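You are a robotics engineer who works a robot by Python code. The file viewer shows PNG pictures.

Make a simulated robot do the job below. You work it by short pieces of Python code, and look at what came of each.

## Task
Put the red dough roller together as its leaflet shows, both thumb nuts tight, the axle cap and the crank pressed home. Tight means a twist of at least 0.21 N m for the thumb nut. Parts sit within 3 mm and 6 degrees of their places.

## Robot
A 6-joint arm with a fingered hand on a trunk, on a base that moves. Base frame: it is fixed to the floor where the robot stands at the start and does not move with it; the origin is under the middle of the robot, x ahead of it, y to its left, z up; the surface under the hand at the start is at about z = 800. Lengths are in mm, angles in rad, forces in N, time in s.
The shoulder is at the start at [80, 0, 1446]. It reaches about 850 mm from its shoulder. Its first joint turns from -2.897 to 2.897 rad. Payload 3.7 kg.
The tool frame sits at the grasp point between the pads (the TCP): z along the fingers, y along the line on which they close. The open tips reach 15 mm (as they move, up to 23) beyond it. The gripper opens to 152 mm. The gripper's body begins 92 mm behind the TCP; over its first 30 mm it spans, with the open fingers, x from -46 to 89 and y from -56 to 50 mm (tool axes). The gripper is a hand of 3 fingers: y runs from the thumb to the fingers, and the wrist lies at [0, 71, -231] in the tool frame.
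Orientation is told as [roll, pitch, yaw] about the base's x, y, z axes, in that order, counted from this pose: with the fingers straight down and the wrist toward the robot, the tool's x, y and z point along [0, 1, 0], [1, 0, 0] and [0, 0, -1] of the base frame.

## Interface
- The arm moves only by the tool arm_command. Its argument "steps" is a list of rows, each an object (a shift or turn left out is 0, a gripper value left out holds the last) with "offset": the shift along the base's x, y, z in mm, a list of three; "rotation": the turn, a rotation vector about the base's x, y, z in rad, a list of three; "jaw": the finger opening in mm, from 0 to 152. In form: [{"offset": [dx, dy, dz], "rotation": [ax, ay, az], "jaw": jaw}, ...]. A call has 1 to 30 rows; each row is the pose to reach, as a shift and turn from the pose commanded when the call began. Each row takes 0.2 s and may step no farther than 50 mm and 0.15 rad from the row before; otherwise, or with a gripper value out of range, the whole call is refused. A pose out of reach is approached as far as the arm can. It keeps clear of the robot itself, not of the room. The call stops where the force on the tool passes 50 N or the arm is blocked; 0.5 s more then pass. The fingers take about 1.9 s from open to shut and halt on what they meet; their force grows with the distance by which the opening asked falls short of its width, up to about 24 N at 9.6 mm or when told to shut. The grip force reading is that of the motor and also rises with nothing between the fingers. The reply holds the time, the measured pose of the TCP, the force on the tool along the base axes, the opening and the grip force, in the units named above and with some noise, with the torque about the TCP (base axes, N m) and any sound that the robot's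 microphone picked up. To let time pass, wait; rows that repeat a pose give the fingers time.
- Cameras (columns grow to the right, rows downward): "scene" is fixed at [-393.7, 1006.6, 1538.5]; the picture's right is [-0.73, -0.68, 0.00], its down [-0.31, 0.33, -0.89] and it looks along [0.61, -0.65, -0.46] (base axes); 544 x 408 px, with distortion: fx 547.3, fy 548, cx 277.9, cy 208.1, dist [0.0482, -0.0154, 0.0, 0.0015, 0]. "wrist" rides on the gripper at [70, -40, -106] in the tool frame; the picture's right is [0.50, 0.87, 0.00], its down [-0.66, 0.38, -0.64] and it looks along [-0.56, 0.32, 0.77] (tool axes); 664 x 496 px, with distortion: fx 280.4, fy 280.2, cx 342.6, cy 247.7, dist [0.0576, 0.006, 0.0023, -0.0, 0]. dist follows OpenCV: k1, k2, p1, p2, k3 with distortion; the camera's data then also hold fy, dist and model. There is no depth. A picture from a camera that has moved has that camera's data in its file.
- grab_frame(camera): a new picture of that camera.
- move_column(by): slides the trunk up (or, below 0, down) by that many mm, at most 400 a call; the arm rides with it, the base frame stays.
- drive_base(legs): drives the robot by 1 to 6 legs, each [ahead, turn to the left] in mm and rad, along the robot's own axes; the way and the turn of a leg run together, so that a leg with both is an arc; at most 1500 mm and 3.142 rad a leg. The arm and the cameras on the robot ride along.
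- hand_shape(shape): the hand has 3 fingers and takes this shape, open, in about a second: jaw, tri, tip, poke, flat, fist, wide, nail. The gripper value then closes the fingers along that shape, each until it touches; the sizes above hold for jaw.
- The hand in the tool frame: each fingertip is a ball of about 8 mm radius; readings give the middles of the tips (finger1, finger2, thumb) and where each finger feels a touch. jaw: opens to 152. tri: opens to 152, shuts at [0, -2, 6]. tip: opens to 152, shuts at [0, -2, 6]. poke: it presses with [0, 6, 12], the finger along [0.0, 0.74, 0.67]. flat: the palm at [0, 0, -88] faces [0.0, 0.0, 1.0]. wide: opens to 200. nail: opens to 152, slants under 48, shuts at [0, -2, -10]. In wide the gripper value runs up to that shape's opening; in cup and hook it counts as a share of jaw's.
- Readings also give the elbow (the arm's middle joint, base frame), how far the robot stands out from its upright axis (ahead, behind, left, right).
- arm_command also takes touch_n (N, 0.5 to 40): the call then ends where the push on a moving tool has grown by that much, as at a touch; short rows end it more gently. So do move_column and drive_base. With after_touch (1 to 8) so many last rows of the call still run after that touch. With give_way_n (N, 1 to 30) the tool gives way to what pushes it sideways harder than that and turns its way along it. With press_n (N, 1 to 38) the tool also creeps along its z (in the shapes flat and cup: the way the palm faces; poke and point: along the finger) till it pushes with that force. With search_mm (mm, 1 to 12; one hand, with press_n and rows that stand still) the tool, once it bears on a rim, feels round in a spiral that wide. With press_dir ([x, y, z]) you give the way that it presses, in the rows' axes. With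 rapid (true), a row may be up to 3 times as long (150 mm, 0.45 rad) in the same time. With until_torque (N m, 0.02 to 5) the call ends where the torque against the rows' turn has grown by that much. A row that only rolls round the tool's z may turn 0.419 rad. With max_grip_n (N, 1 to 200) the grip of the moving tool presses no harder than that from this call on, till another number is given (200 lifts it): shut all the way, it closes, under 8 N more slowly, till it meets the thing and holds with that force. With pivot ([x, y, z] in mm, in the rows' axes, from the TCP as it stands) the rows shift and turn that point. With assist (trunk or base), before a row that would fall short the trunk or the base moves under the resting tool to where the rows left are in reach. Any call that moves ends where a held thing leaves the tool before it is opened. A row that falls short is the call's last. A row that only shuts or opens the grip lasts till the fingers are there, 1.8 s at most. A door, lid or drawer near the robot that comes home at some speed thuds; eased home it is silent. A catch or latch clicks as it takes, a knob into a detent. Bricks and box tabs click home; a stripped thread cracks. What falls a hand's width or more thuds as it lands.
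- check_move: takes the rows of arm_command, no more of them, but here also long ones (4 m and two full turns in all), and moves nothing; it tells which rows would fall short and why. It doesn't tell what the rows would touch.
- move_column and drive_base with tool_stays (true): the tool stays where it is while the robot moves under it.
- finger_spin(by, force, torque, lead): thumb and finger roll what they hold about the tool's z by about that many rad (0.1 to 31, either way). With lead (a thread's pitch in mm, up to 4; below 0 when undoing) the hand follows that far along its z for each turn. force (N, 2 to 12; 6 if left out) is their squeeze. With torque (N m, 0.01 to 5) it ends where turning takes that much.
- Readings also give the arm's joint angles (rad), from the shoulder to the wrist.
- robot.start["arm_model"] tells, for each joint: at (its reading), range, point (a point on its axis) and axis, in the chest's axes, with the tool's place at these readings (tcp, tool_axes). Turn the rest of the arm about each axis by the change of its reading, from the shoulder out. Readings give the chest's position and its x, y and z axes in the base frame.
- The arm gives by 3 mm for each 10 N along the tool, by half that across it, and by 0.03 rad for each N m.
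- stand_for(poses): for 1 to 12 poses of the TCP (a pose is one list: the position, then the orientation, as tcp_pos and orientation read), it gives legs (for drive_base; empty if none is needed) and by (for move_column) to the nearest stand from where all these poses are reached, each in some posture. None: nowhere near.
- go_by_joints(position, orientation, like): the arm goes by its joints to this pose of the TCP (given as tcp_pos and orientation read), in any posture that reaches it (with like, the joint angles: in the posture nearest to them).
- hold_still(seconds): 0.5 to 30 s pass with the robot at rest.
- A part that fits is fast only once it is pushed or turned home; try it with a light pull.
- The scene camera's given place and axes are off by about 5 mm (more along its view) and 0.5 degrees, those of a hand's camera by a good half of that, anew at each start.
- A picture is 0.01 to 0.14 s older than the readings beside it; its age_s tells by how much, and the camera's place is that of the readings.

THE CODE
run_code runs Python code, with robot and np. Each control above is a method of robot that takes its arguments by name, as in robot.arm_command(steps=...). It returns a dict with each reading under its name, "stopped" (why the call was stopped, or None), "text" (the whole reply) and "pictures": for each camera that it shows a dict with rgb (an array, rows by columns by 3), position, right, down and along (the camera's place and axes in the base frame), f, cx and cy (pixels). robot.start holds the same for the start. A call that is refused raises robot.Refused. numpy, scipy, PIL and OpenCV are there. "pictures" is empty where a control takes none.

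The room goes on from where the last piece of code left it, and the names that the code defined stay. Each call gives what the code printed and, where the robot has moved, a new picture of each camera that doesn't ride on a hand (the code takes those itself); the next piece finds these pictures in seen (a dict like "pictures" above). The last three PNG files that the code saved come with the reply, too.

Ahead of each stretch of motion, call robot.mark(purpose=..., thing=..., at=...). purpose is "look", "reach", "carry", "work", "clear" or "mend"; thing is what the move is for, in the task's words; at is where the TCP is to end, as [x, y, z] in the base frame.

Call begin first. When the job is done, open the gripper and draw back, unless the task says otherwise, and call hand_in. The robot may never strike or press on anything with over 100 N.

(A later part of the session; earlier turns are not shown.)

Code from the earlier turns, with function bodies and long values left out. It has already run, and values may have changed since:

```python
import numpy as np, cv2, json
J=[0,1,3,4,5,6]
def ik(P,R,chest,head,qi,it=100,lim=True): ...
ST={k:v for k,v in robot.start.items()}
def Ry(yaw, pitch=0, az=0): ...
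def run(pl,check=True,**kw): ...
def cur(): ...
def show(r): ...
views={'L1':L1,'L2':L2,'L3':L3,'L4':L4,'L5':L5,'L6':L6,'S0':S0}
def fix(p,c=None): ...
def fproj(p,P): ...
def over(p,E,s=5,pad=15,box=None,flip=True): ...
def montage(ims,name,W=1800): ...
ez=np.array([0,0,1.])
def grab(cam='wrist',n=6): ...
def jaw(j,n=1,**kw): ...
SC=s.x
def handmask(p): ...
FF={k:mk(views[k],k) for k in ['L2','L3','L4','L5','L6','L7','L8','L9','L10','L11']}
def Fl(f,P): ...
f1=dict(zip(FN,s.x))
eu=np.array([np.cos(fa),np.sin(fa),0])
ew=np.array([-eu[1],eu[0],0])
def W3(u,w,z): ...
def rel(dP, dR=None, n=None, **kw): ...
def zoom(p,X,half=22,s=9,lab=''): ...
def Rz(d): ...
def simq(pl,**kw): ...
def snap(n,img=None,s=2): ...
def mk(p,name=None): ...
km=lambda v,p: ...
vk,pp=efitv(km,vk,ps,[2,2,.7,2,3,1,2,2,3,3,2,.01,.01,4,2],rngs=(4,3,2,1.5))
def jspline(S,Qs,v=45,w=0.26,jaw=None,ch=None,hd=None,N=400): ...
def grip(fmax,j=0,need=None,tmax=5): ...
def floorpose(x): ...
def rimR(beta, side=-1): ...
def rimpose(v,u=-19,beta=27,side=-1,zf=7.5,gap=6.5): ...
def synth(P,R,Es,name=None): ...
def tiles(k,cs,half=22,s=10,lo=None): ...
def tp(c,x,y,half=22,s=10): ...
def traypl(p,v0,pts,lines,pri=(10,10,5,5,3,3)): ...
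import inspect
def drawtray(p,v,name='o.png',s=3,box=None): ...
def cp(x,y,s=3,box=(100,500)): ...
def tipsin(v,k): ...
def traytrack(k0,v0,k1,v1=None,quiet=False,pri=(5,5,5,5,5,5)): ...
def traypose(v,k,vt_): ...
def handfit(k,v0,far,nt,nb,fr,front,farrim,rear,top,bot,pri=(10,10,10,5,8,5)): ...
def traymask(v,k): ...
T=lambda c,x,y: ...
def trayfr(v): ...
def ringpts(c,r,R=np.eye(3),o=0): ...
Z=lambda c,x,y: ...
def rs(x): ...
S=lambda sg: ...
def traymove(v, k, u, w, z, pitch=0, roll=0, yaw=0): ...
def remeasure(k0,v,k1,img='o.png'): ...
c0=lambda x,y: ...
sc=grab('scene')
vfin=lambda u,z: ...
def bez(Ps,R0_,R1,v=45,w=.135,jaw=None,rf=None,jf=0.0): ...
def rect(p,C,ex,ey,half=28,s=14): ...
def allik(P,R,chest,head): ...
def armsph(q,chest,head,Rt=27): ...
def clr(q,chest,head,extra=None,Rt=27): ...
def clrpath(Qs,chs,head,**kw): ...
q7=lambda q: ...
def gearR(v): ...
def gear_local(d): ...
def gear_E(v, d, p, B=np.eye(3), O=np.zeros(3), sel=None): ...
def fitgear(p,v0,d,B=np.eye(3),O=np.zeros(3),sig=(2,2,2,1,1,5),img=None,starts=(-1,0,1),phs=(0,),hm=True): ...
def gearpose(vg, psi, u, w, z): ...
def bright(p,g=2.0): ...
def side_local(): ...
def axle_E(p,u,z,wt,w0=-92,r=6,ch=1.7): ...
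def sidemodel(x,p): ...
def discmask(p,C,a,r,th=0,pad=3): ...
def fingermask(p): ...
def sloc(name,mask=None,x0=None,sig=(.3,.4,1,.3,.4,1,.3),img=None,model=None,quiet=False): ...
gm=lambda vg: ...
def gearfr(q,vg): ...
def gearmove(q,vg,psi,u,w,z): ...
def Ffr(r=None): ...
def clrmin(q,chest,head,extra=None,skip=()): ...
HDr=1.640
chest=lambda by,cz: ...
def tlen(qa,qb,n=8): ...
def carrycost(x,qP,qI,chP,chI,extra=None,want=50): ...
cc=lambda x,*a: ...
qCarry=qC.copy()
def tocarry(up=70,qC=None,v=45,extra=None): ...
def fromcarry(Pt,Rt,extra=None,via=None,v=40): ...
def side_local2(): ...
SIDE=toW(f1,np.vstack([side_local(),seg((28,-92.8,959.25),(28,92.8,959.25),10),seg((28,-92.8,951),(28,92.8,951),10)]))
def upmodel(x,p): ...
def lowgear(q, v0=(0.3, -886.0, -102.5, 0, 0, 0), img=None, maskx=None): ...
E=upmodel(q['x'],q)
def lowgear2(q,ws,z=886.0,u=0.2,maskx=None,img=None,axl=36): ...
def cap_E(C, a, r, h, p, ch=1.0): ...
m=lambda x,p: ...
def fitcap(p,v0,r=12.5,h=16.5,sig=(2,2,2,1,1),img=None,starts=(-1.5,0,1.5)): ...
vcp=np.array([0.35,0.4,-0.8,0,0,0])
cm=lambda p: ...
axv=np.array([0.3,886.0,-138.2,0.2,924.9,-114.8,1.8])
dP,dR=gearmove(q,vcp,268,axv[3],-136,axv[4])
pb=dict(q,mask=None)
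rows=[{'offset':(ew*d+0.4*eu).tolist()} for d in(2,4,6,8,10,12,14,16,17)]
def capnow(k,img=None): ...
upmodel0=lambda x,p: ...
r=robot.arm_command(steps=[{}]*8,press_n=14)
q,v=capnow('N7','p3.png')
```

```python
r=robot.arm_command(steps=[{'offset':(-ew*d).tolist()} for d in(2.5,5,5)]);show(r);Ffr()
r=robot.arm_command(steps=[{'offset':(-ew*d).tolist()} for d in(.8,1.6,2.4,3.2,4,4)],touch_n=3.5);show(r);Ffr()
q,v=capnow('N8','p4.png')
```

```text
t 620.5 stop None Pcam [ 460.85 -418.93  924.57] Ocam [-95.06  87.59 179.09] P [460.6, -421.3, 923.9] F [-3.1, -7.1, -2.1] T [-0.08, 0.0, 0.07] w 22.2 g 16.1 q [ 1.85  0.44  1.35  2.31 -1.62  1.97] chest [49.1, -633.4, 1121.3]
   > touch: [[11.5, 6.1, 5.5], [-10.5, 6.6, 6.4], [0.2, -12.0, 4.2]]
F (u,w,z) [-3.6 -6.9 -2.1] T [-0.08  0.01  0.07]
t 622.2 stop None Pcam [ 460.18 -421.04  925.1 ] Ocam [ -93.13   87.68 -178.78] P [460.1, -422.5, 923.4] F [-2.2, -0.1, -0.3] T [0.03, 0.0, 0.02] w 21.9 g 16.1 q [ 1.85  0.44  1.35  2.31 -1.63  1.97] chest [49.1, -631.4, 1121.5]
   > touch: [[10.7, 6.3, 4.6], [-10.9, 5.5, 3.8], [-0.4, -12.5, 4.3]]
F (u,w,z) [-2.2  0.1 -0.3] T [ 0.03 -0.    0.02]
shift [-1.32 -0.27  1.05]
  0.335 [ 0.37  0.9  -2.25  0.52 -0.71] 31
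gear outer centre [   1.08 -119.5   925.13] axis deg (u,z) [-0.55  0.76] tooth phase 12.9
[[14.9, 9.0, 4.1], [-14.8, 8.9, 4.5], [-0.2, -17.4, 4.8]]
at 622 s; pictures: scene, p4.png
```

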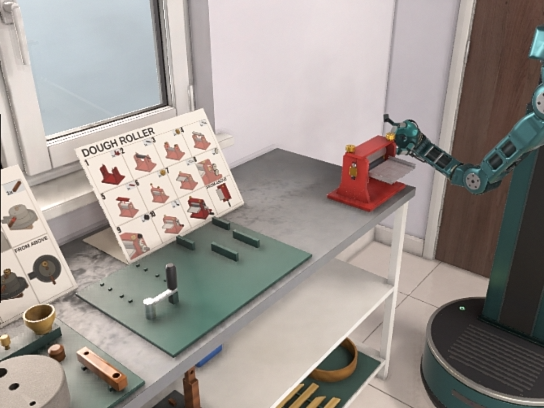

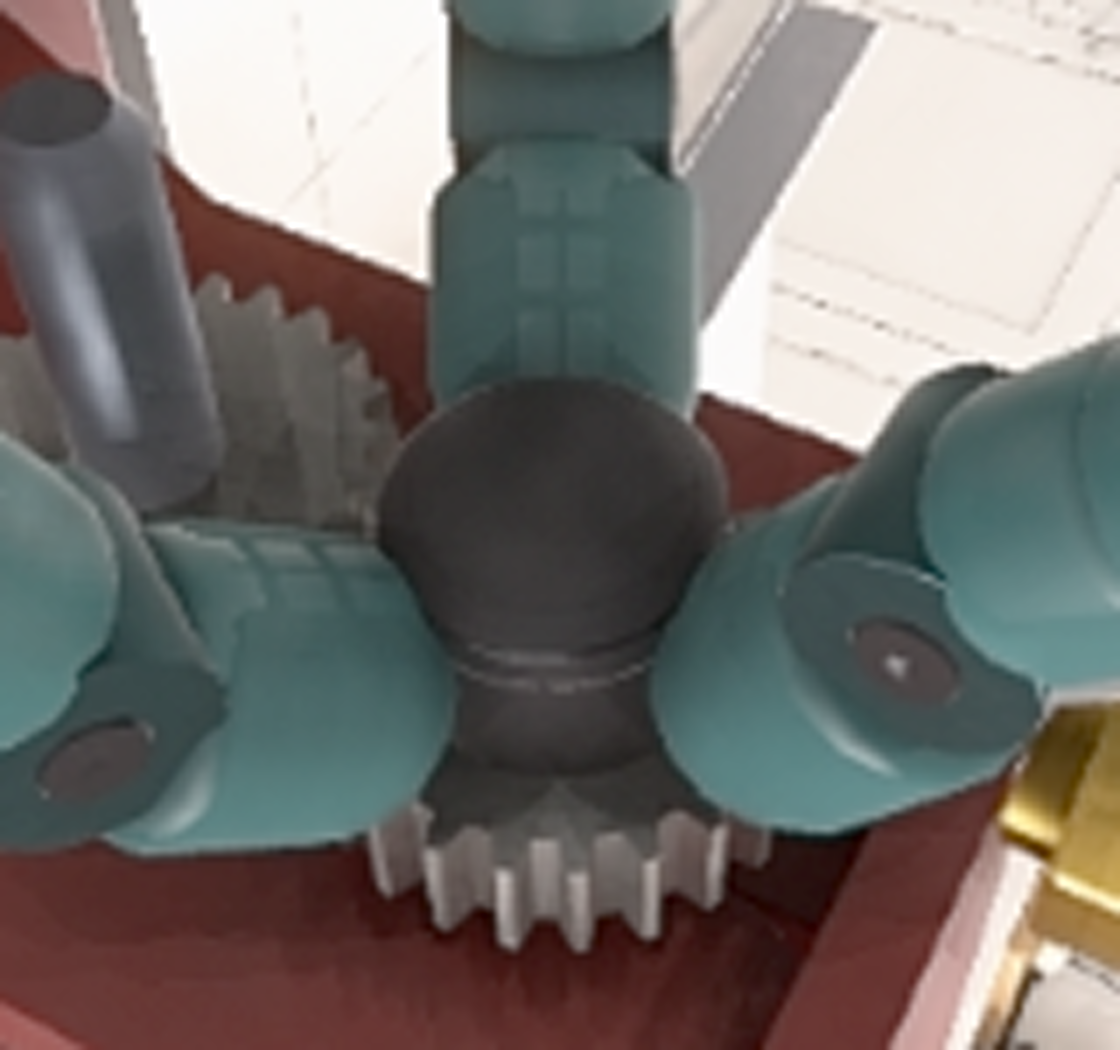

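```python
r=robot.arm_command(steps=[{'offset':(-ew*d-0.5*eu).tolist()} for d in(1,2,3,4,5,6,6)],touch_n=3.5);show(r);Ffr()
q,v=capnow('N9','p5.png')
```

```text
t 624.1 stop None Pcam [ 461.95 -428.89  924.5 ] Ocam [-94.39  87.67 179.79] P [461.2, -428.2, 924.1] F [0.7, -0.1, -0.6] T [0.01, 0.01, -0.01] w 21.6 g 16.1 q [ 1.86  0.45  1.34  2.32 -1.64  1.97] chest [49.5, -631.6, 1121.5]
   > touch: [[11.3, 5.7, 5.0], [-10.2, 5.7, 4.3], [0.5, -12.0, 4.4]]
F (u,w,z) [ 0.7 -0.1 -0.6] T [ 0.01  0.01 -0.01]
shift [-2.63  1.13  1.44]
  0.382 [ 0.36  1.3  -2.07  1.08 -0.24] 27
gear outer centre [   0.86 -125.91  924.52] axis deg (u,z) [0.02 1.33] tooth phase 12.9
[[14.9, 9.0, 4.1], [-14.8, 8.9, 4.5], [-0.2, -17.4, 4.8]]
at 624 s; pictures: scene, p5.png
```

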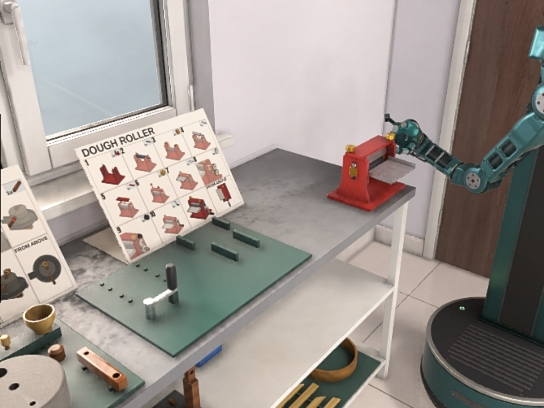

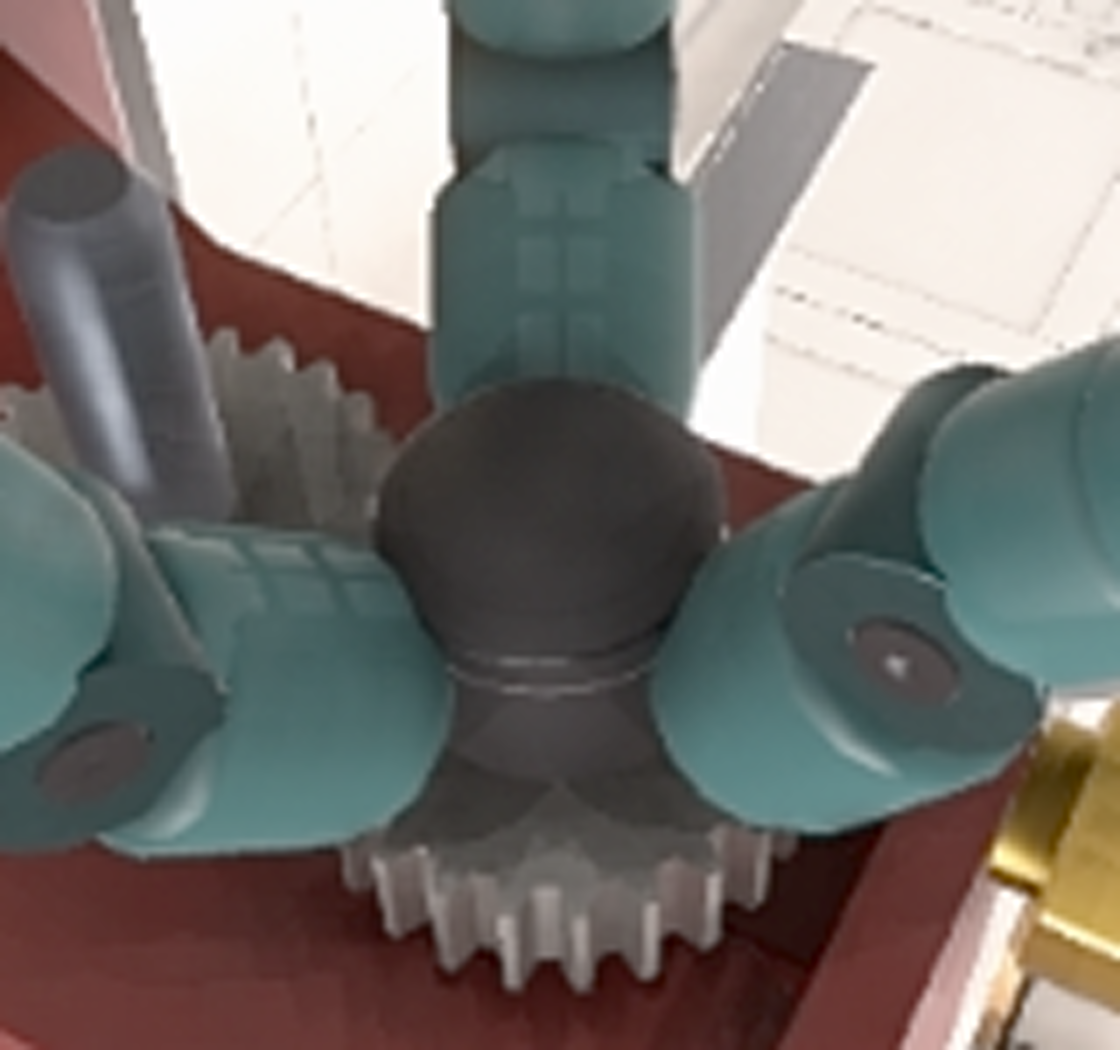

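```python
robot.mark(purpose='mend',thing='axle cap',at=(cur()[0]+2*ew).round(1).tolist())
r=robot.arm_command(steps=[{'offset':(ew*d).tolist()} for d in(3,5.5,6.2)]);show(r);Ffr()
r=jaw(30)
r=robot.arm_command(steps=[{'offset':(-ew*d).tolist(),'jaw':30} for d in(3,5.3)]);show(r)
r=grip(21)
q,v=capnow('N10','p6.png')
```

```text
t 625.2 stop None Pcam [ 460.41 -420.17  925.3 ] Ocam [-95.64  87.66 178.63] P [460.0, -421.3, 923.5] F [-0.7, -0.1, 0.0] T [-0.02, 0.01, -0.02] w 21.4 g 15.8 q [ 1.85  0.44  1.35  2.31 -1.62  1.97] chest [49.5, -631.8, 1121.5]
   > touch: [[11.2, 5.6, 4.8], [-9.9, 6.0, 3.6], [-0.4, -12.1, 4.2]]
F (u,w,z) [-0.7 -0.   0. ] T [-0.02  0.01 -0.02]
t 626.7 stop None Pcam [ 461.64 -420.47  924.68] Ocam [-95.7   87.68 178.5 ] P [460.2, -421.2, 923.9] F [0.4, 0.2, -0.5] T [0.0, 0.02, 0.01] w 30.3 g 0.0 q [ 1.85  0.44  1.35  2.31 -1.62  1.97] chest [49.5, -631.6, 1121.5]
   > mean force: [0.07, -0.43, 0.1]
   > heard: snap
tips [[18.8, 11.4, 6.8], [-19.8, 10.7, 6.3], [1.2, -22.8, 5.9]]
t 627.5 stop None Pcam [ 460.7  -426.33  925.48] Ocam [ -93.9    87.66 -179.69] P [460.0, -426.4, 923.6] F [-0.2, 0.3, -0.3] T [-0.02, 0.03, 0.01] w 30.9 g 0.0 q [ 1.86  0.44  1.35  2.31 -1.64  1.98] chest [49.5, -631.6, 1121.5]
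t 628.8 stop None Pcam [ 460.49 -424.83  924.74] Ocam [ -92.61   87.77 -178.35] P [458.6, -426.4, 923.6] F [0.1, 1.1, 0.1] T [0.0, 0.01, 0.0] w 23.0 g 15.9 q [ 1.86  0.44  1.35  2.31 -1.63  1.98] chest [49.5, -631.4, 1121.5]
   > mean force: [-0.1, 0.03, 0.13]
   > touch: [[11.0, 7.5, 5.1], [-10.5, 6.4, 5.0], [0.4, -11.3, 5.4]]
tips [[15.2, 8.7, 4.8], [-16.3, 8.8, 5.2], [0.5, -17.0, 4.4]]
shift [-2.15 -1.21  1.45]
  0.426 [ 0.11  1.7   2.45  1.49 -0.54] 30
gear outer centre [  -0.19 -119.5   924.62] axis deg (u,z) [-0.28  1.72] tooth phase 12.9
[[15.2, 8.7, 4.8], [-16.3, 8.8, 5.2], [0.5, -17.0, 4.4]]
at 629 s; pictures: scene, p6.png
```

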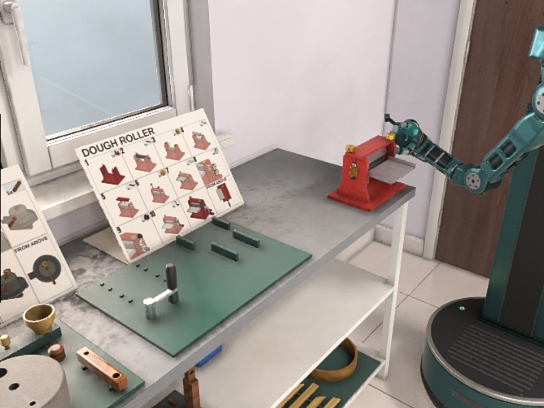

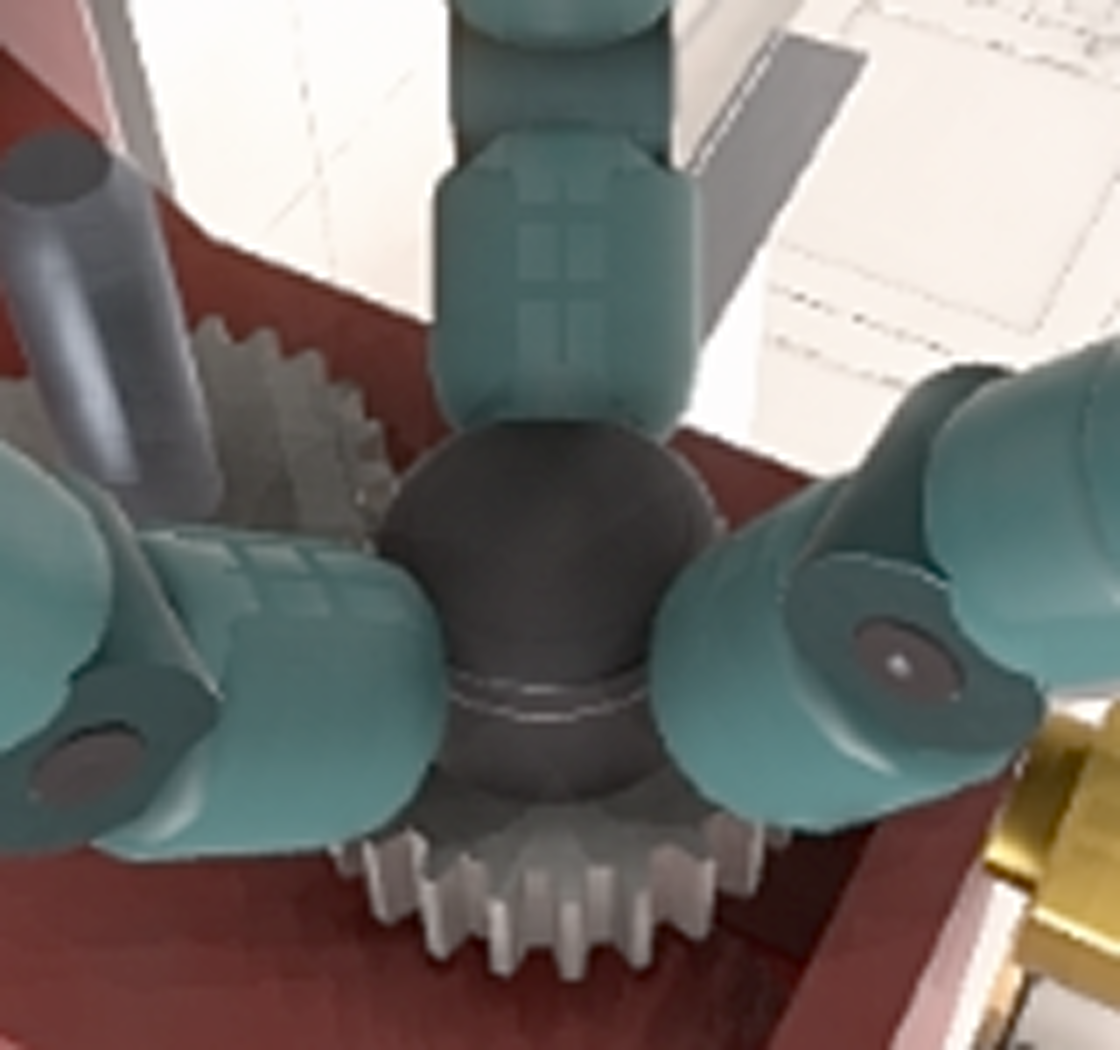

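```python
robot.mark(purpose='work',thing='axle cap',at=(cur()[0]-2*ew).round(1).tolist())
r=robot.arm_command(steps=[{'offset':(-ew*d).tolist()} for d in(1,2,3,4,5,6,6)],touch_n=4);show(r);Ffr()
q,v=capnow('N11','p7.png')
```

```text
t 630.6 stop stopped in row 7: the force on the tool changed by as much as was asked; the commanded pose now lies on the row's line, as far along as the tool got Pcam [ 460.3  -427.93  926.01] Ocam [ -93.88   87.63 -179.68] P [459.8, -428.6, 923.9] F [-0.9, 2.7, 0.9] T [-0.01, 0.01, 0.0] w 23.1 g 20.9 q [ 1.87  0.45  1.34  2.32 -1.64  1.98] chest [49.4, -631.2, 1121.5]
   > touch: [[11.0, 6.2, 5.0], [-11.6, 5.9, 5.0], [0.3, -11.1, 5.3]]
   > stopped in row 7: the force on the tool changed by as much as was asked; the commanded pose now lies on the row's line, as far along as the tool got
F (u,w,z) [-0.7  2.8  0.9] T [-0.01  0.01  0.  ]
shift [-1.54 -0.37  0.27]
  0.533 [-0.53  0.03  0.95 -0.19 -0.84] 26
gear outer centre [  -0.52 -123.37  926.14] axis deg (u,z) [-0.63  0.06] tooth phase 12.8
[[14.7, 9.1, 5.1], [-16.3, 8.8, 5.2], [0.5, -17.0, 4.4]]
at 631 s; pictures: scene, p7.png
```

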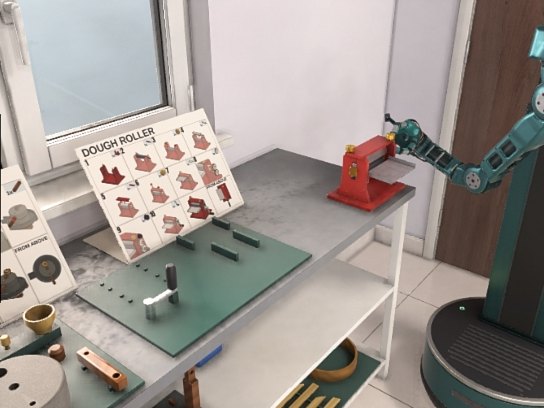

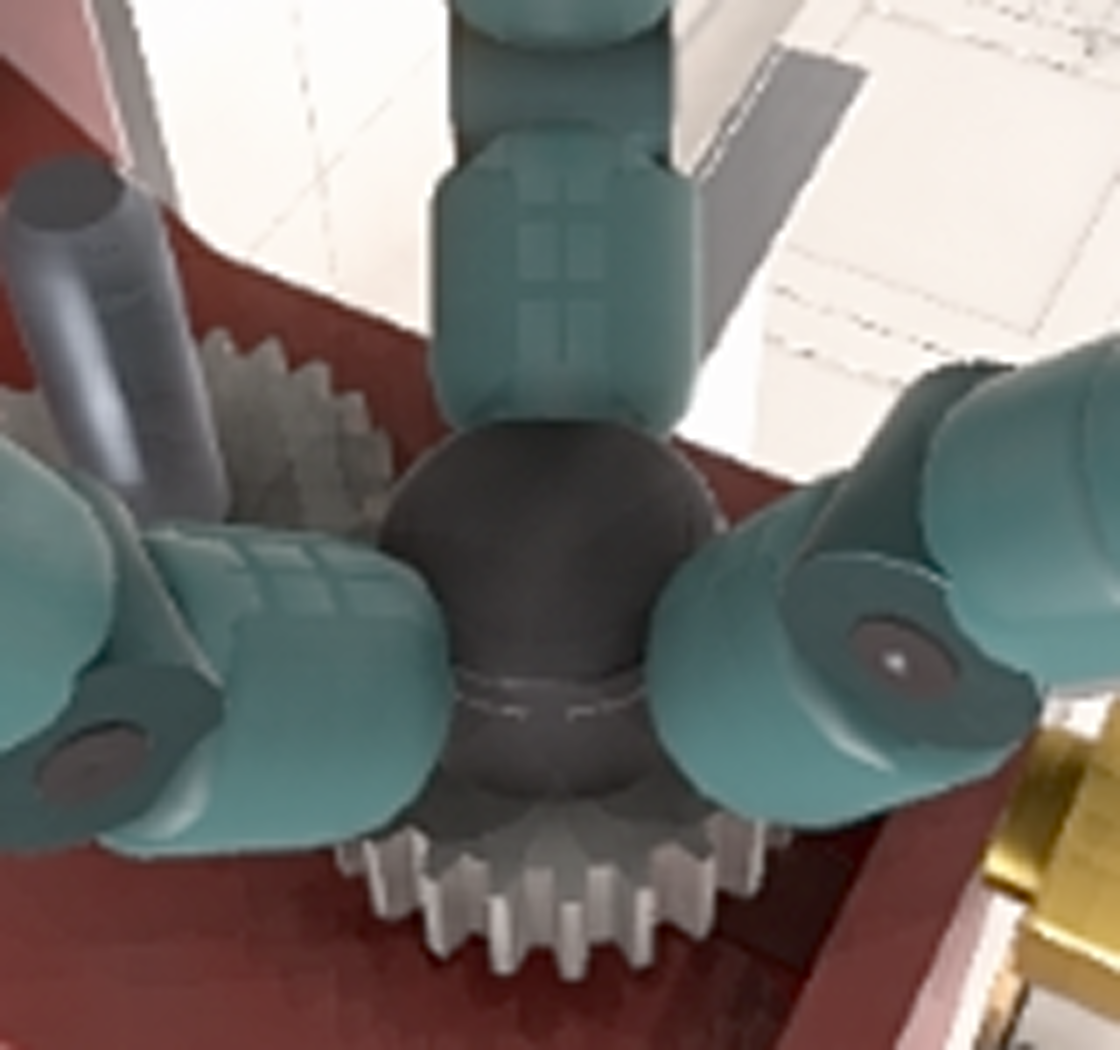

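```python
r=robot.arm_command(steps=[{'offset':(ew*d).tolist()} for d in(3,5,7,9,10.5,12)],touch_n=15);show(r);Ffr()
Fw=-np.array(ST['contact_force'])@ew;back=max(0,(Fw-1.5)/1.6)
r=robot.arm_command(steps=[{'offset':(-ew*back*f_).tolist()} for f_ in(.6,1)]);show(r);Ffr()
robot.mark(purpose='clear',thing='axle cap',at=(cur()[0]-45*ew).round(1).tolist())
r=jaw(34)
r=robot.arm_command(steps=[{'offset':(-ew*d+u*eu+z*ez).tolist(),'jaw':j} for d,u,z,j in((6,0,0,36),(20,0,0,40),(35,3,3,44),(44,8,8,44))]);show(r)
snap('N12');q=sloc('N12',None,sig=(.1,.1,.3,.1,.1,.3,.1),model=upmodel0);print(Fl(f1,q['tool'][0]))
ims=[];vu=lowgear2(q,(-102,-105),z=924.8,u=0.2,img=ims,maskx=discmask(q,W3(0,-120,925),ew,13,17));vl=lowgear2(q,(-102,-105,-108),img=ims)
P,R=q['tool'];vc_=fitcap(dict(q,mask=q['mask']),np.r_[R.T@(W3(0.2,-119.5,924.9)-P),0,0],sig=(.5,.5,2,1,1),starts=(0,));print('cap top',Fl(f1,P+R@vc_[:3]))
montage([over(q,E[:1]*0+1e5,s=7,box=(280,120,450,290))],'p8.png')
```

```text
t 632.3 stop None Pcam [ 460.72 -423.64  925.67] Ocam [-95.98  87.63 177.98] P [459.6, -425.2, 924.0] F [0.6, -11.0, -0.2] T [-0.03, 0.0, 0.02] w 23.7 g 21.1 q [ 1.85  0.44  1.36  2.31 -1.62  1.97] chest [49.4, -634.4, 1122.3]
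   > touch: [[10.5, 7.5, 4.5], [-11.4, 5.5, 4.8], [0.1, -11.6, 3.4]]
F (u,w,z) [ -0.2 -11.   -0.2] T [-0.03  0.    0.02]
t 633.2 stop None Pcam [ 461.06 -424.77  925.57] Ocam [ -93.76   87.66 -179.53] P [459.7, -424.8, 924.4] F [-0.2, -2.4, -0.6] T [-0.04, -0.03, -0.01] w 23.7 g 20.6 q [ 1.86  0.44  1.35  2.31 -1.63  1.97] chest [49.5, -632.7, 1120.8]
   > touch: [[10.9, 6.6, 5.0], [-11.1, 6.4, 4.4], [-0.5, -10.7, 4.1]]
F (u,w,z) [-0.4 -2.4 -0.6] T [-0.04 -0.03 -0.01]
t 634.7 stop None Pcam [ 461.72 -423.53  926.06] Ocam [-94.66  87.71 179.56] P [460.0, -425.9, 924.9] F [-0.2, 0.0, 0.4] T [0.02, 0.01, 0.0] w 33.8 g 0.1 q [ 1.86  0.44  1.35  2.31 -1.63  1.97] chest [49.4, -632.4, 1120.8]
   > mean force: [-0.09, -0.84, -0.6]
tips [[22.1, 12.8, 6.4], [-20.6, 11.9, 5.9], [0.3, -24.6, 5.4]]
t 635.9 stop None Pcam [ 471.05 -468.72  934.26] Ocam [-96.25  87.72 178.07] P [471.1, -469.0, 932.6] F [-0.8, 0.2, -0.2] T [-0.02, 0.01, -0.03] w 43.6 g 0.1 q [ 1.94  0.52  1.25  2.34 -1.71  2.01] chest [49.6, -632.4, 1120.8]
Traceback (most recent call last):
  File "code28", line 15, in efitv
    M=[find_edges(p,model(x[:n],p),rng,thr) for p in vw(x)]
                    ~~~~~^^^^^^^^^
  File "code254", line 8, in <lambda>
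    upmodel0=lambda x,p:np.vstack([SIDE,axle_E(p,x[0],x[1],x[2],w0=-110,ch=x[6])])
                                        ~~~~~~^^^^^^^^^^^^^^^^^^^^^^^^^^^^^^^^^^
  File "code219", line 14, in axle_E
    A=W3(u,w0,z);B=W3(u,wt+ch,z);return np.vstack([sil(p,A,B,r,10,.05,.97),arc(p,W3(u,wt,z),ew,r-ch,100,260,7),arc(p,B,ew,r,110,250,7)])
  File "code34", line 3, in W3
    def W3(u,w,z): return Fw(f1,[u,w,z])[0]
                          ~~^^^^^^^^^^^^
TypeError: 'numpy.float64' object is not callable
at 636 s; pictures: scene
```

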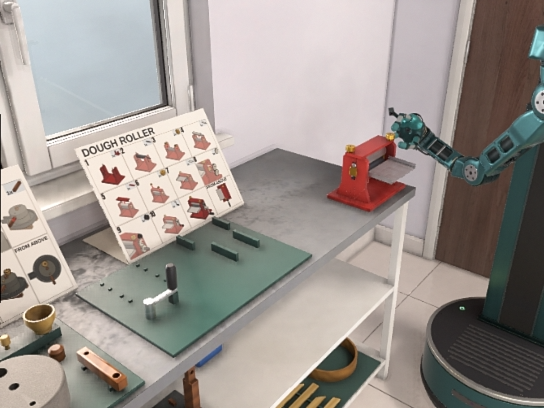

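```python
def Fw(f,L): return np.atleast_2d(np.array(L,float))@Rz(f['yaw']).T+[f['x'],f['y'],0]
print(Fl(f1,W3(3,-7,900)))
q=sloc('N12',None,sig=(.1,.1,.3,.1,.1,.3,.1),model=upmodel0);print(Fl(f1,q['tool'][0]))
ims=[];vu=lowgear2(q,(-102,-105),z=924.8,u=0.2,img=ims,maskx=discmask(q,W3(0,-120,925),ew,13,17));vl=lowgear2(q,(-102,-105,-108),img=ims)
P,R=q['tool'];vc_=fitcap(dict(q,mask=q['mask']),np.r_[R.T@(W3(0.2,-119.5,924.9)-P),0,0],sig=(.5,.5,2,1,1),starts=(0,));print('cap top',Fl(f1,P+R@vc_[:3]))
montage([over(q,E[:1]*0+1e5,s=7,box=(280,120,450,290))],'p8.png')
```

```text
[[  3.  -7. 900.]]
  0.253 shift [-1.11  0.07  0.95] x [   0.24  886.03 -138.51    0.2   924.9  -114.8     1.75] n 174 med 0.17
  0.253 shift [-1.11  0.07  0.94] x [   0.24  886.03 -138.5     0.2   924.9  -114.8     1.75] n 174 med 0.18
  0.253 shift [-1.11  0.06  0.94] x [   0.24  886.03 -138.52    0.2   924.9  -114.8     1.75] n 173 med 0.18
[[   8.38 -165.31  935.08]]
  0.399 [   1.16 -924.99 -104.08   -0.09   -0.03   13.12] phase ccw 1.9
  0.409 [   0.98 -924.91 -103.71   -0.04   -0.04   13.23] phase ccw 1.8
  0.564 [   0.45 -886.35 -104.45   -0.06   -0.04   -3.07] phase ccw 3.1
  0.567 [   0.25 -886.16 -103.99   -0.08   -0.1    11.79] phase ccw 3.2
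  0.608 [   0.29 -886.14 -106.81    0.      0.03    2.55] phase ccw 12.4
  0.243 [-7.3  10.64 43.93  0.42  0.99] 34
cap top [[   0.82 -121.3   924.93]]
at 636 s; pictures: p8.png
```

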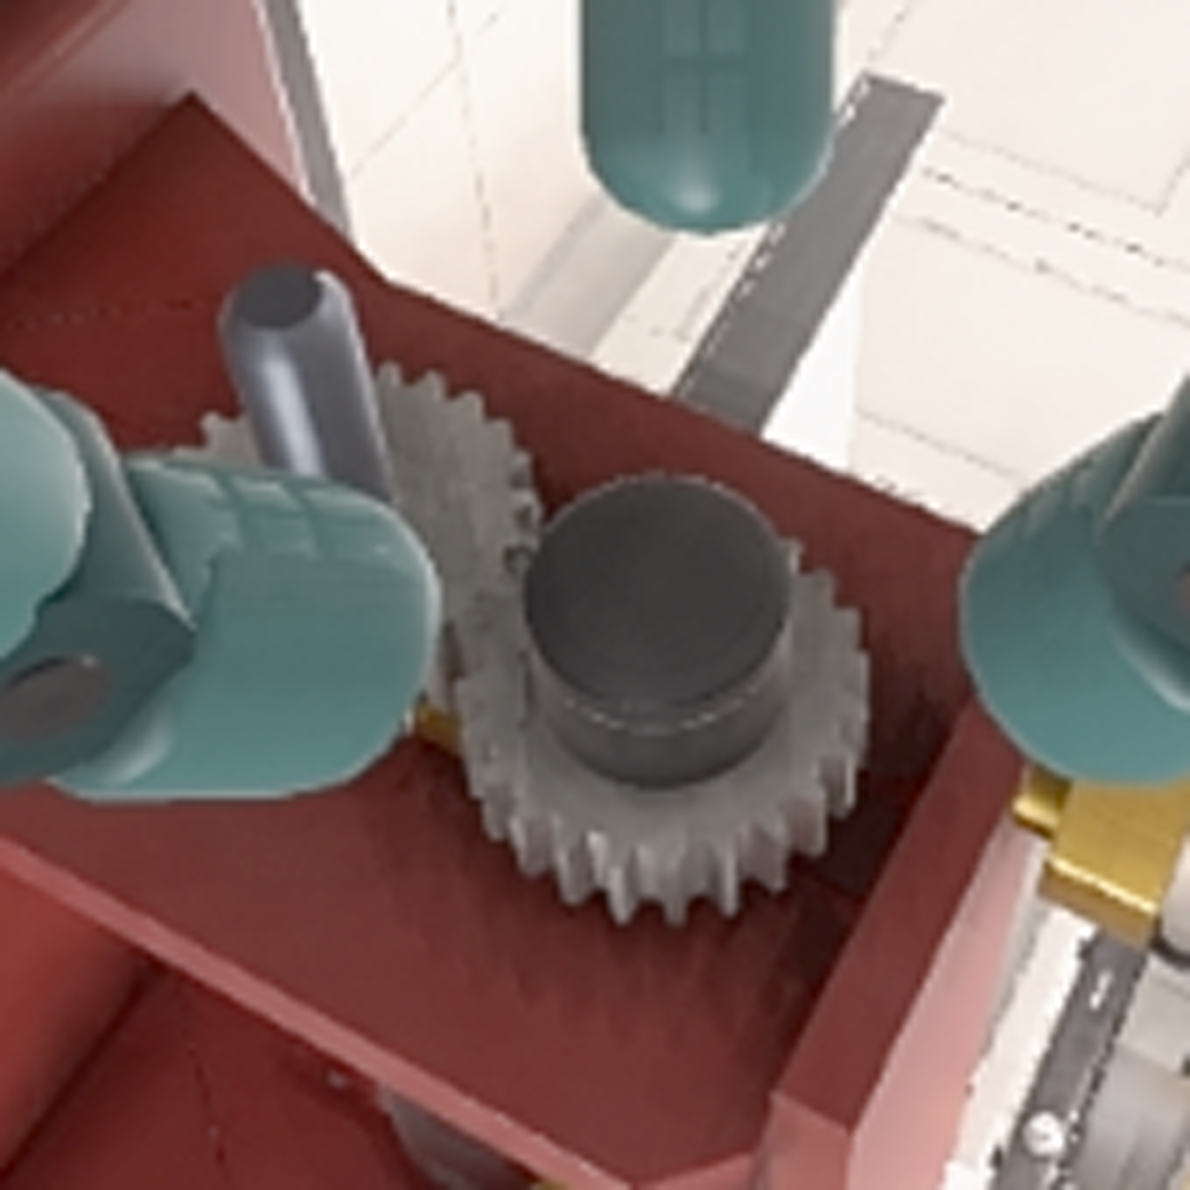

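```python
print(vk);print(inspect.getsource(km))
c=[]
for k,p in FF.items():
    if not isinstance(p,dict) or 'rgb' not in p or p['rgb'].shape[1]!=664: continue
    X=np.array([431,490,840.]);d=X-p['position']
    if d@p['along']<30: continue
    u=fproj(p,X)[0]
    if 25<u[0]<640 and 25<u[1]<470 and not p['mask'][int(u[1]),int(u[0])]: c.append((np.linalg.norm(d),k))
c.sort();print(c[:14])
ims=[]
for d,k in c[:8]:
    h=int(280*62/d);ims.append(cv2.resize(zoom(FF[k],[431,480,850.],half=h,s=4,lab=k),(440,440)))
sc=fix(grab('scene'),SC);ims.append(cv2.resize(zoom(sc,[431,480,850.],half=38,s=6),(440,440)))
montage(ims,'p9.png')
```

```text
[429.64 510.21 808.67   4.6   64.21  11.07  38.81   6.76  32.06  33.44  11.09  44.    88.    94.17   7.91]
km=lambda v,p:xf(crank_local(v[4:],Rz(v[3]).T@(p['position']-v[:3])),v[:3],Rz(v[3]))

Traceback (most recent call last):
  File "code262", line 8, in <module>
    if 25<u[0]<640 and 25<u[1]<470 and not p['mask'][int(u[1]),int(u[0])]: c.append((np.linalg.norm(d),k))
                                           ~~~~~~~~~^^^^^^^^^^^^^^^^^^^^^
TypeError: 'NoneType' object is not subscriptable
at 636 s; pictures: none, as the robot has not moved
```

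```python
c=[]
for k,p in FF.items():
    if not isinstance(p,dict) or 'rgb' not in p or p['rgb'].shape[1]!=664: continue
    X=np.array([431,490,840.]);d=X-p['position']
    if d@p['along']<30: continue
    u=fproj(p,X)[0]
    if 25<u[0]<640 and 25<u[1]<470 and not handmask(p)[int(u[1]),int(u[0])]: c.append((round(np.linalg.norm(d)),k))
c.sort();print(c[:14])
ims=[]
for d,k in c[:7]:
    h=min(int(280*62/d),95);ims.append(cv2.resize(zoom(FF[k],[431,480,850.],half=h,s=4,lab=k),(440,440)))
sc=fix(grab('scene'),SC);ims.append(cv2.resize(zoom(sc,[431,480,850.],half=38,s=6),(440,440)))
montage(ims,'p9.png')
```

```text
[(110, 'H3'), (115, 'H2'), (150, 'H1'), (199, 'F2'), (222, 'L10'), (287, 'D1'), (380, 'J9'), (381, 'J10'), (381, 'J7'), (382, 'J4'), (382, 'J6'), (382, 'J8'), (383, 'J3'), (383, 'J5')]
at 636 s; pictures: p9.png
```

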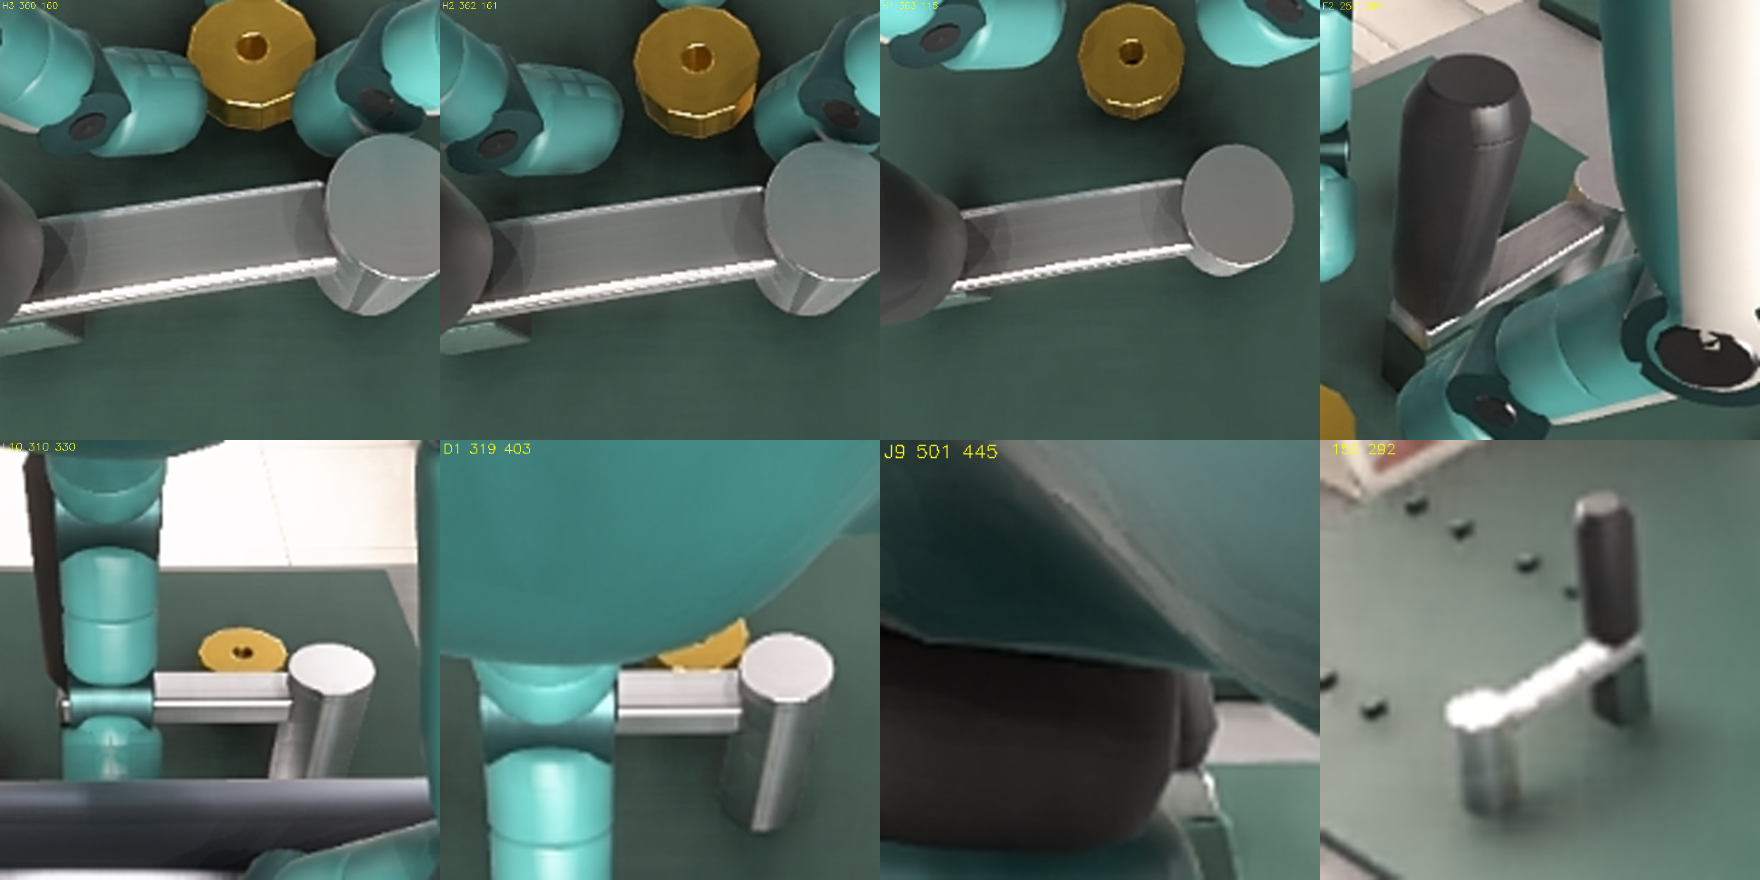

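```python
ims=[]
for k in('H1','H2','D1','L10'):
    im=rect(FF[k],[431,490,846.5],eu,ew,half=35,s=9)
    for x in(-10,-8,0,8,10): 
        x0=int(315+9*(x+(np.array([429.5,509.5,0])-[431,490,0])@eu));cv2.line(im,(x0,280),(x0,600),(255,0,0) if abs(x)!=8 else (0,255,0),1)
    cv2.putText(im,k+' '+str(FF[k]['position'].round()),(3,14),0,.5,(255,255,0),1);ims.append(im)
montage(ims,'p9.png',1300)
```

```text
at 636 s; pictures: p9.png
```

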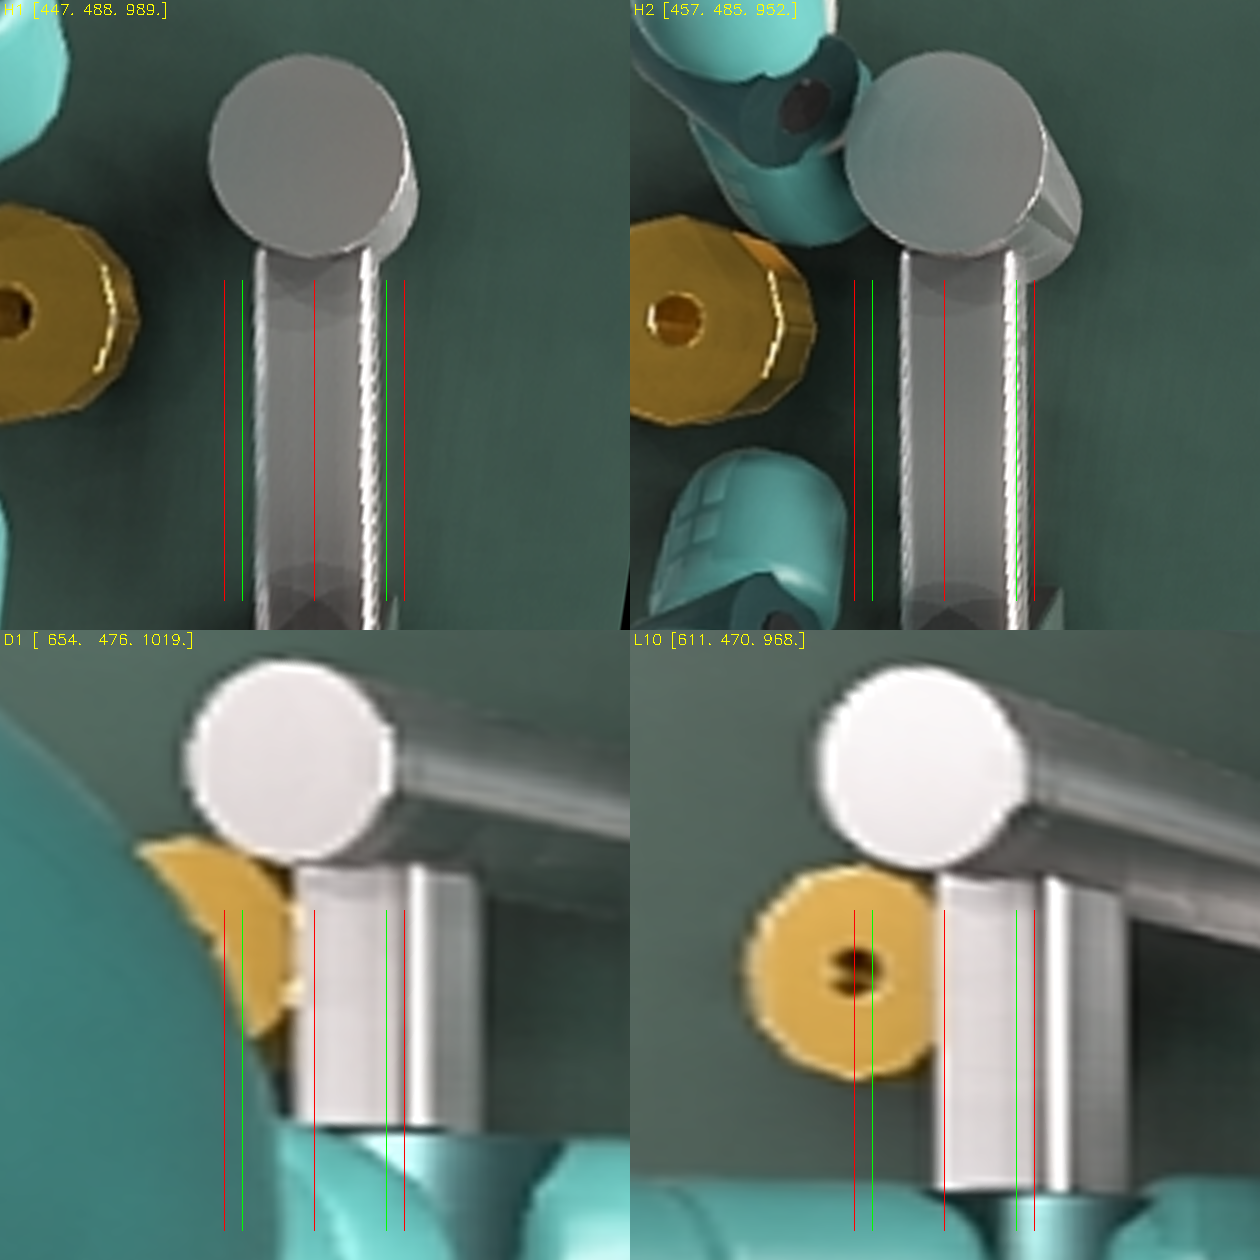

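```python
ch=np.array(ST['chest position']);hd=ST['robot x, y, heading'][2];P,R=cur();qn=ik(P,R,ch,hd,np.array(ST['joint angles']))[0];print(ST['robot x, y, heading'])
plA=jspline([0,1],[qn,qCarry],v=45,w=.135,jaw=38);o=simq(plA);clrpath([x[0] for x in o],ch,hd,Rt=30)
KH=np.array([429.5,509.5,843.0]);RK=Ry(-90+vk[3])
for by in(-20,0,20):
    c=chest(by,1122);print(by,[allik(KH+[0,0,z],RK,c,HDr)[0][J] for z in(0,100)])
robot.mark(purpose='reach',thing='crank',at=KH.tolist())
r=run(plA)
x0,y0,h0=ST['robot x, y, heading'];dx,dy=2-x0,0-y0;L=np.hypot(dx,dy);turn=2*(np.arctan2(dy,dx)-h0);print(L,turn)
turn=float(np.clip(turn,0,.04))
r=robot.drive_base(legs=[[float(L),turn]]);show(r);print(r['robot x, y, heading'])
O0=snap('O0','w.png')
```

```text
[50.8, -632.2, 1.621]
max err 0.0 qmin [ 1.81  0.58  0.7   1.72 -1.76  2.03] qmax [ 1.93  1.35  1.22  2.3  -1.71  2.12] elbow zmin [ 251. -619.  854.]
{'frame': (38, 1, 81), 'tray': (79, 0, 81), 'plate': (110, 0, 18), 'table': (105, 0, 23), 'axles': (5, 0, 81), 'gears': (20, 0, 81)}
-20 [array([ 0.93,  1.13,  0.83,  0.55, -1.51,  2.3 ]), array([ 0.93,  1.3 ,  0.83,  0.55, -1.65,  2.39])]
0 [array([ 0.95,  1.07,  0.95,  0.56, -1.58,  2.31]), array([ 0.95,  1.25,  0.95,  0.56, -1.73,  2.4 ])]
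20 [array([ 0.98,  1.03,  1.05,  0.57, -1.64,  2.32]), array([ 0.98,  1.21,  1.05,  0.59, -1.79,  2.42])]
t 637.8 stop None Pcam [ 612.76 -435.81 1085.11] Ocam [ -5.15  52.17 -91.68] P [612.3, -436.1, 1083.2] F [0.0, -0.1, 0.5] T [0.01, -0.03, 0.0] w 36.3 g 0.1 q [ 1.81  1.35  0.69  1.71 -1.76  2.11] chest [49.5, -632.2, 1120.8]
634.0806573299647 0.05366864696904994
t 641.4 stop None Pcam [ 553.76  209.7  1083.95] Ocam [ -5.04  52.31 -88.76] P [554.8, 209.3, 1083.2] F [0.8, -0.3, 0.4] T [0.06, -0.01, 0.02] w 36.3 g 0.0 q [ 1.81  1.35  0.69  1.72 -1.76  2.11] chest [2.7, -10.9, 1121.8]
[3.8, -9.8, 1.67]
at 641 s; pictures: scene, w.png
```

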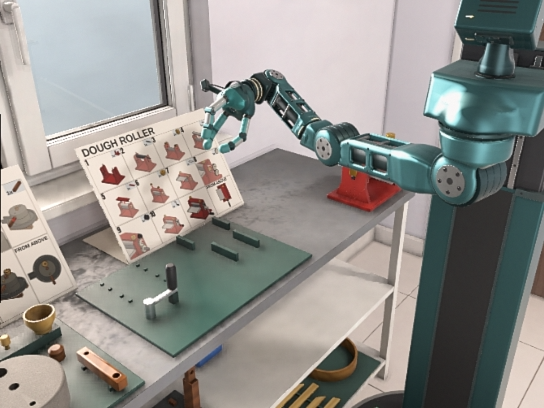

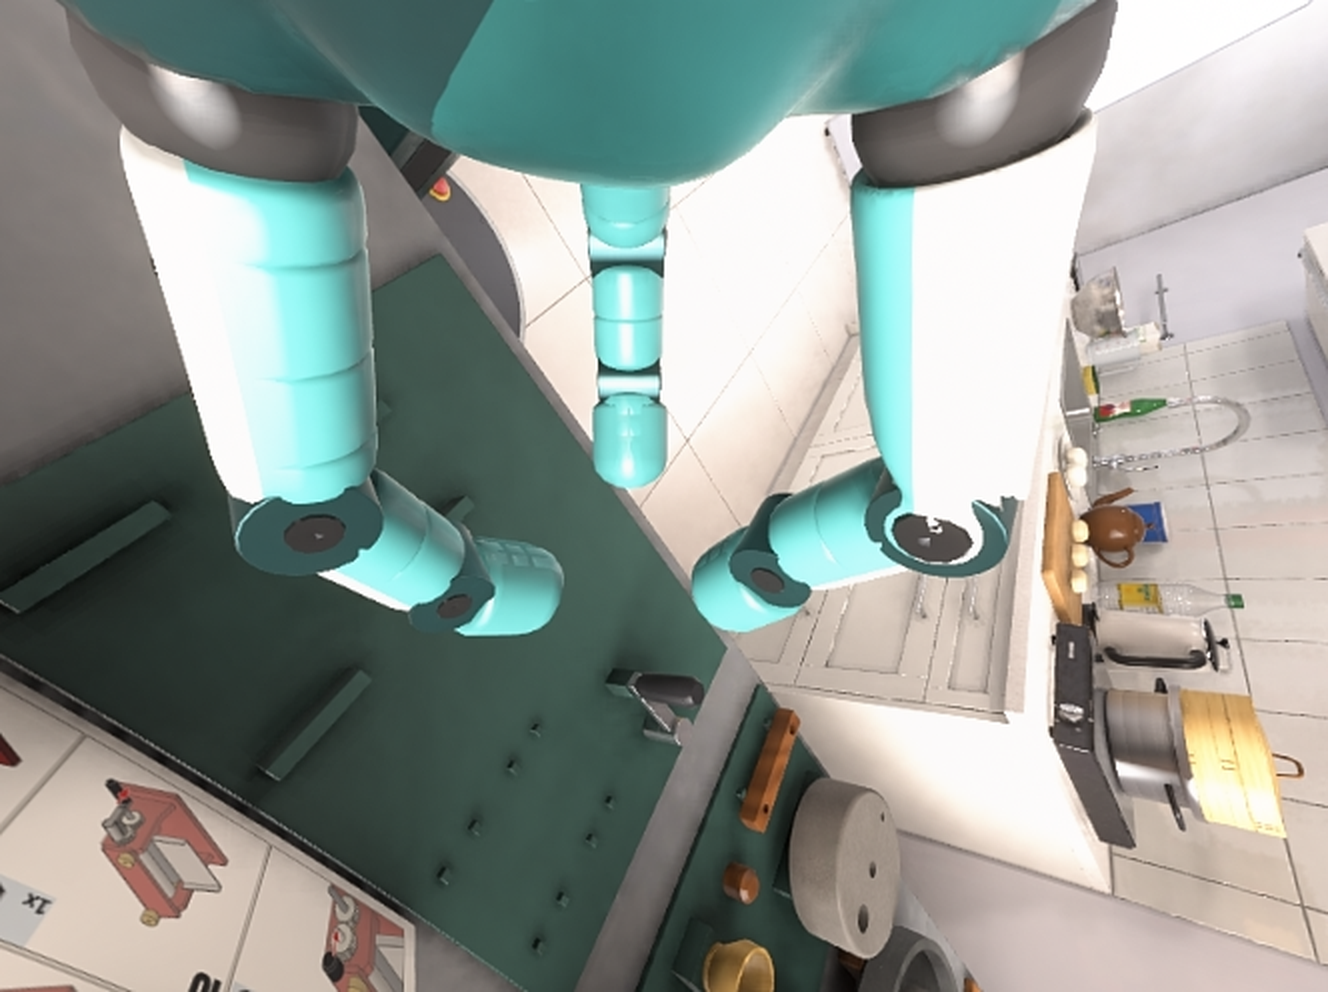

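```python
ch=np.array(ST['chest position']);hd=ST['robot x, y, heading'][2];P,R=cur();qn=ik(P,R,ch,hd,np.array(ST['joint angles']))[0]
tg=KH+[0,0,42];qT=min(allik(tg,RK,ch,hd),key=lambda q:np.abs(q-qn).sum());qV=ik(KH+[12,-14,105],Ry(-86,6,90),ch,hd,qT)[0];print(qT[J],qV[J])
pl=jspline([0,.83,1],[qn,qV,qT],v=45,w=.135,jaw=36);pl[-1]=(tg,RK,36);o=simq(pl)
Hs=np.array([[434.3,445,z] for z in np.linspace(842,897,8)])
ds=[]
for x,p in zip(o,pl):
    S=armsph(x[0],ch,hd,26)[:-1];ds.append((np.linalg.norm(S[:,None,:3]-Hs[None],axis=2)-S[:,3:]-11).min())
print([p[0].round().tolist() for p in pl],np.round(ds))
if min(ds)>18:
    r=run(pl);O1=snap('O1','w.png')
```

```text
[ 0.97  1.18  0.89  0.55 -1.61  2.34] [ 1.04  1.22  1.01  0.65 -1.69  2.4 ]
max err 0.0 qmin [ 0.97  1.18  0.71  0.55 -1.76  2.13] qmax [ 1.78  1.35  1.01  1.67 -1.61  2.4 ] elbow zmin [ 246.  280. 1023.]
[[551.0, 224.0, 1080.0], [545.0, 252.0, 1073.0], [536.0, 289.0, 1062.0], [525.0, 327.0, 1051.0], [513.0, 363.0, 1037.0], [499.0, 398.0, 1022.0], [483.0, 432.0, 1005.0], [465.0, 462.0, 983.0], [447.0, 488.0, 957.0], [435.0, 505.0, 922.0], [431.0, 509.0, 896.0], [430.0, 510.0, 885.0]] [280. 254. 220. 185. 151. 118.  86.  59.  42.  34.  34.  35.]
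t 644.2 stop None Pcam [428.99 511.9  884.99] Ocam [ -0.04   0.23 -85.71] P [428.6, 512.1, 884.9] F [0.1, 0.8, 0.2] T [0.0, 0.0, 0.03] w 35.4 g 0.0 q [ 0.97  1.17  0.89  0.55 -1.6   2.35] chest [4.4, -9.4, 1120.2]
at 644 s; pictures: scene, w.png
```

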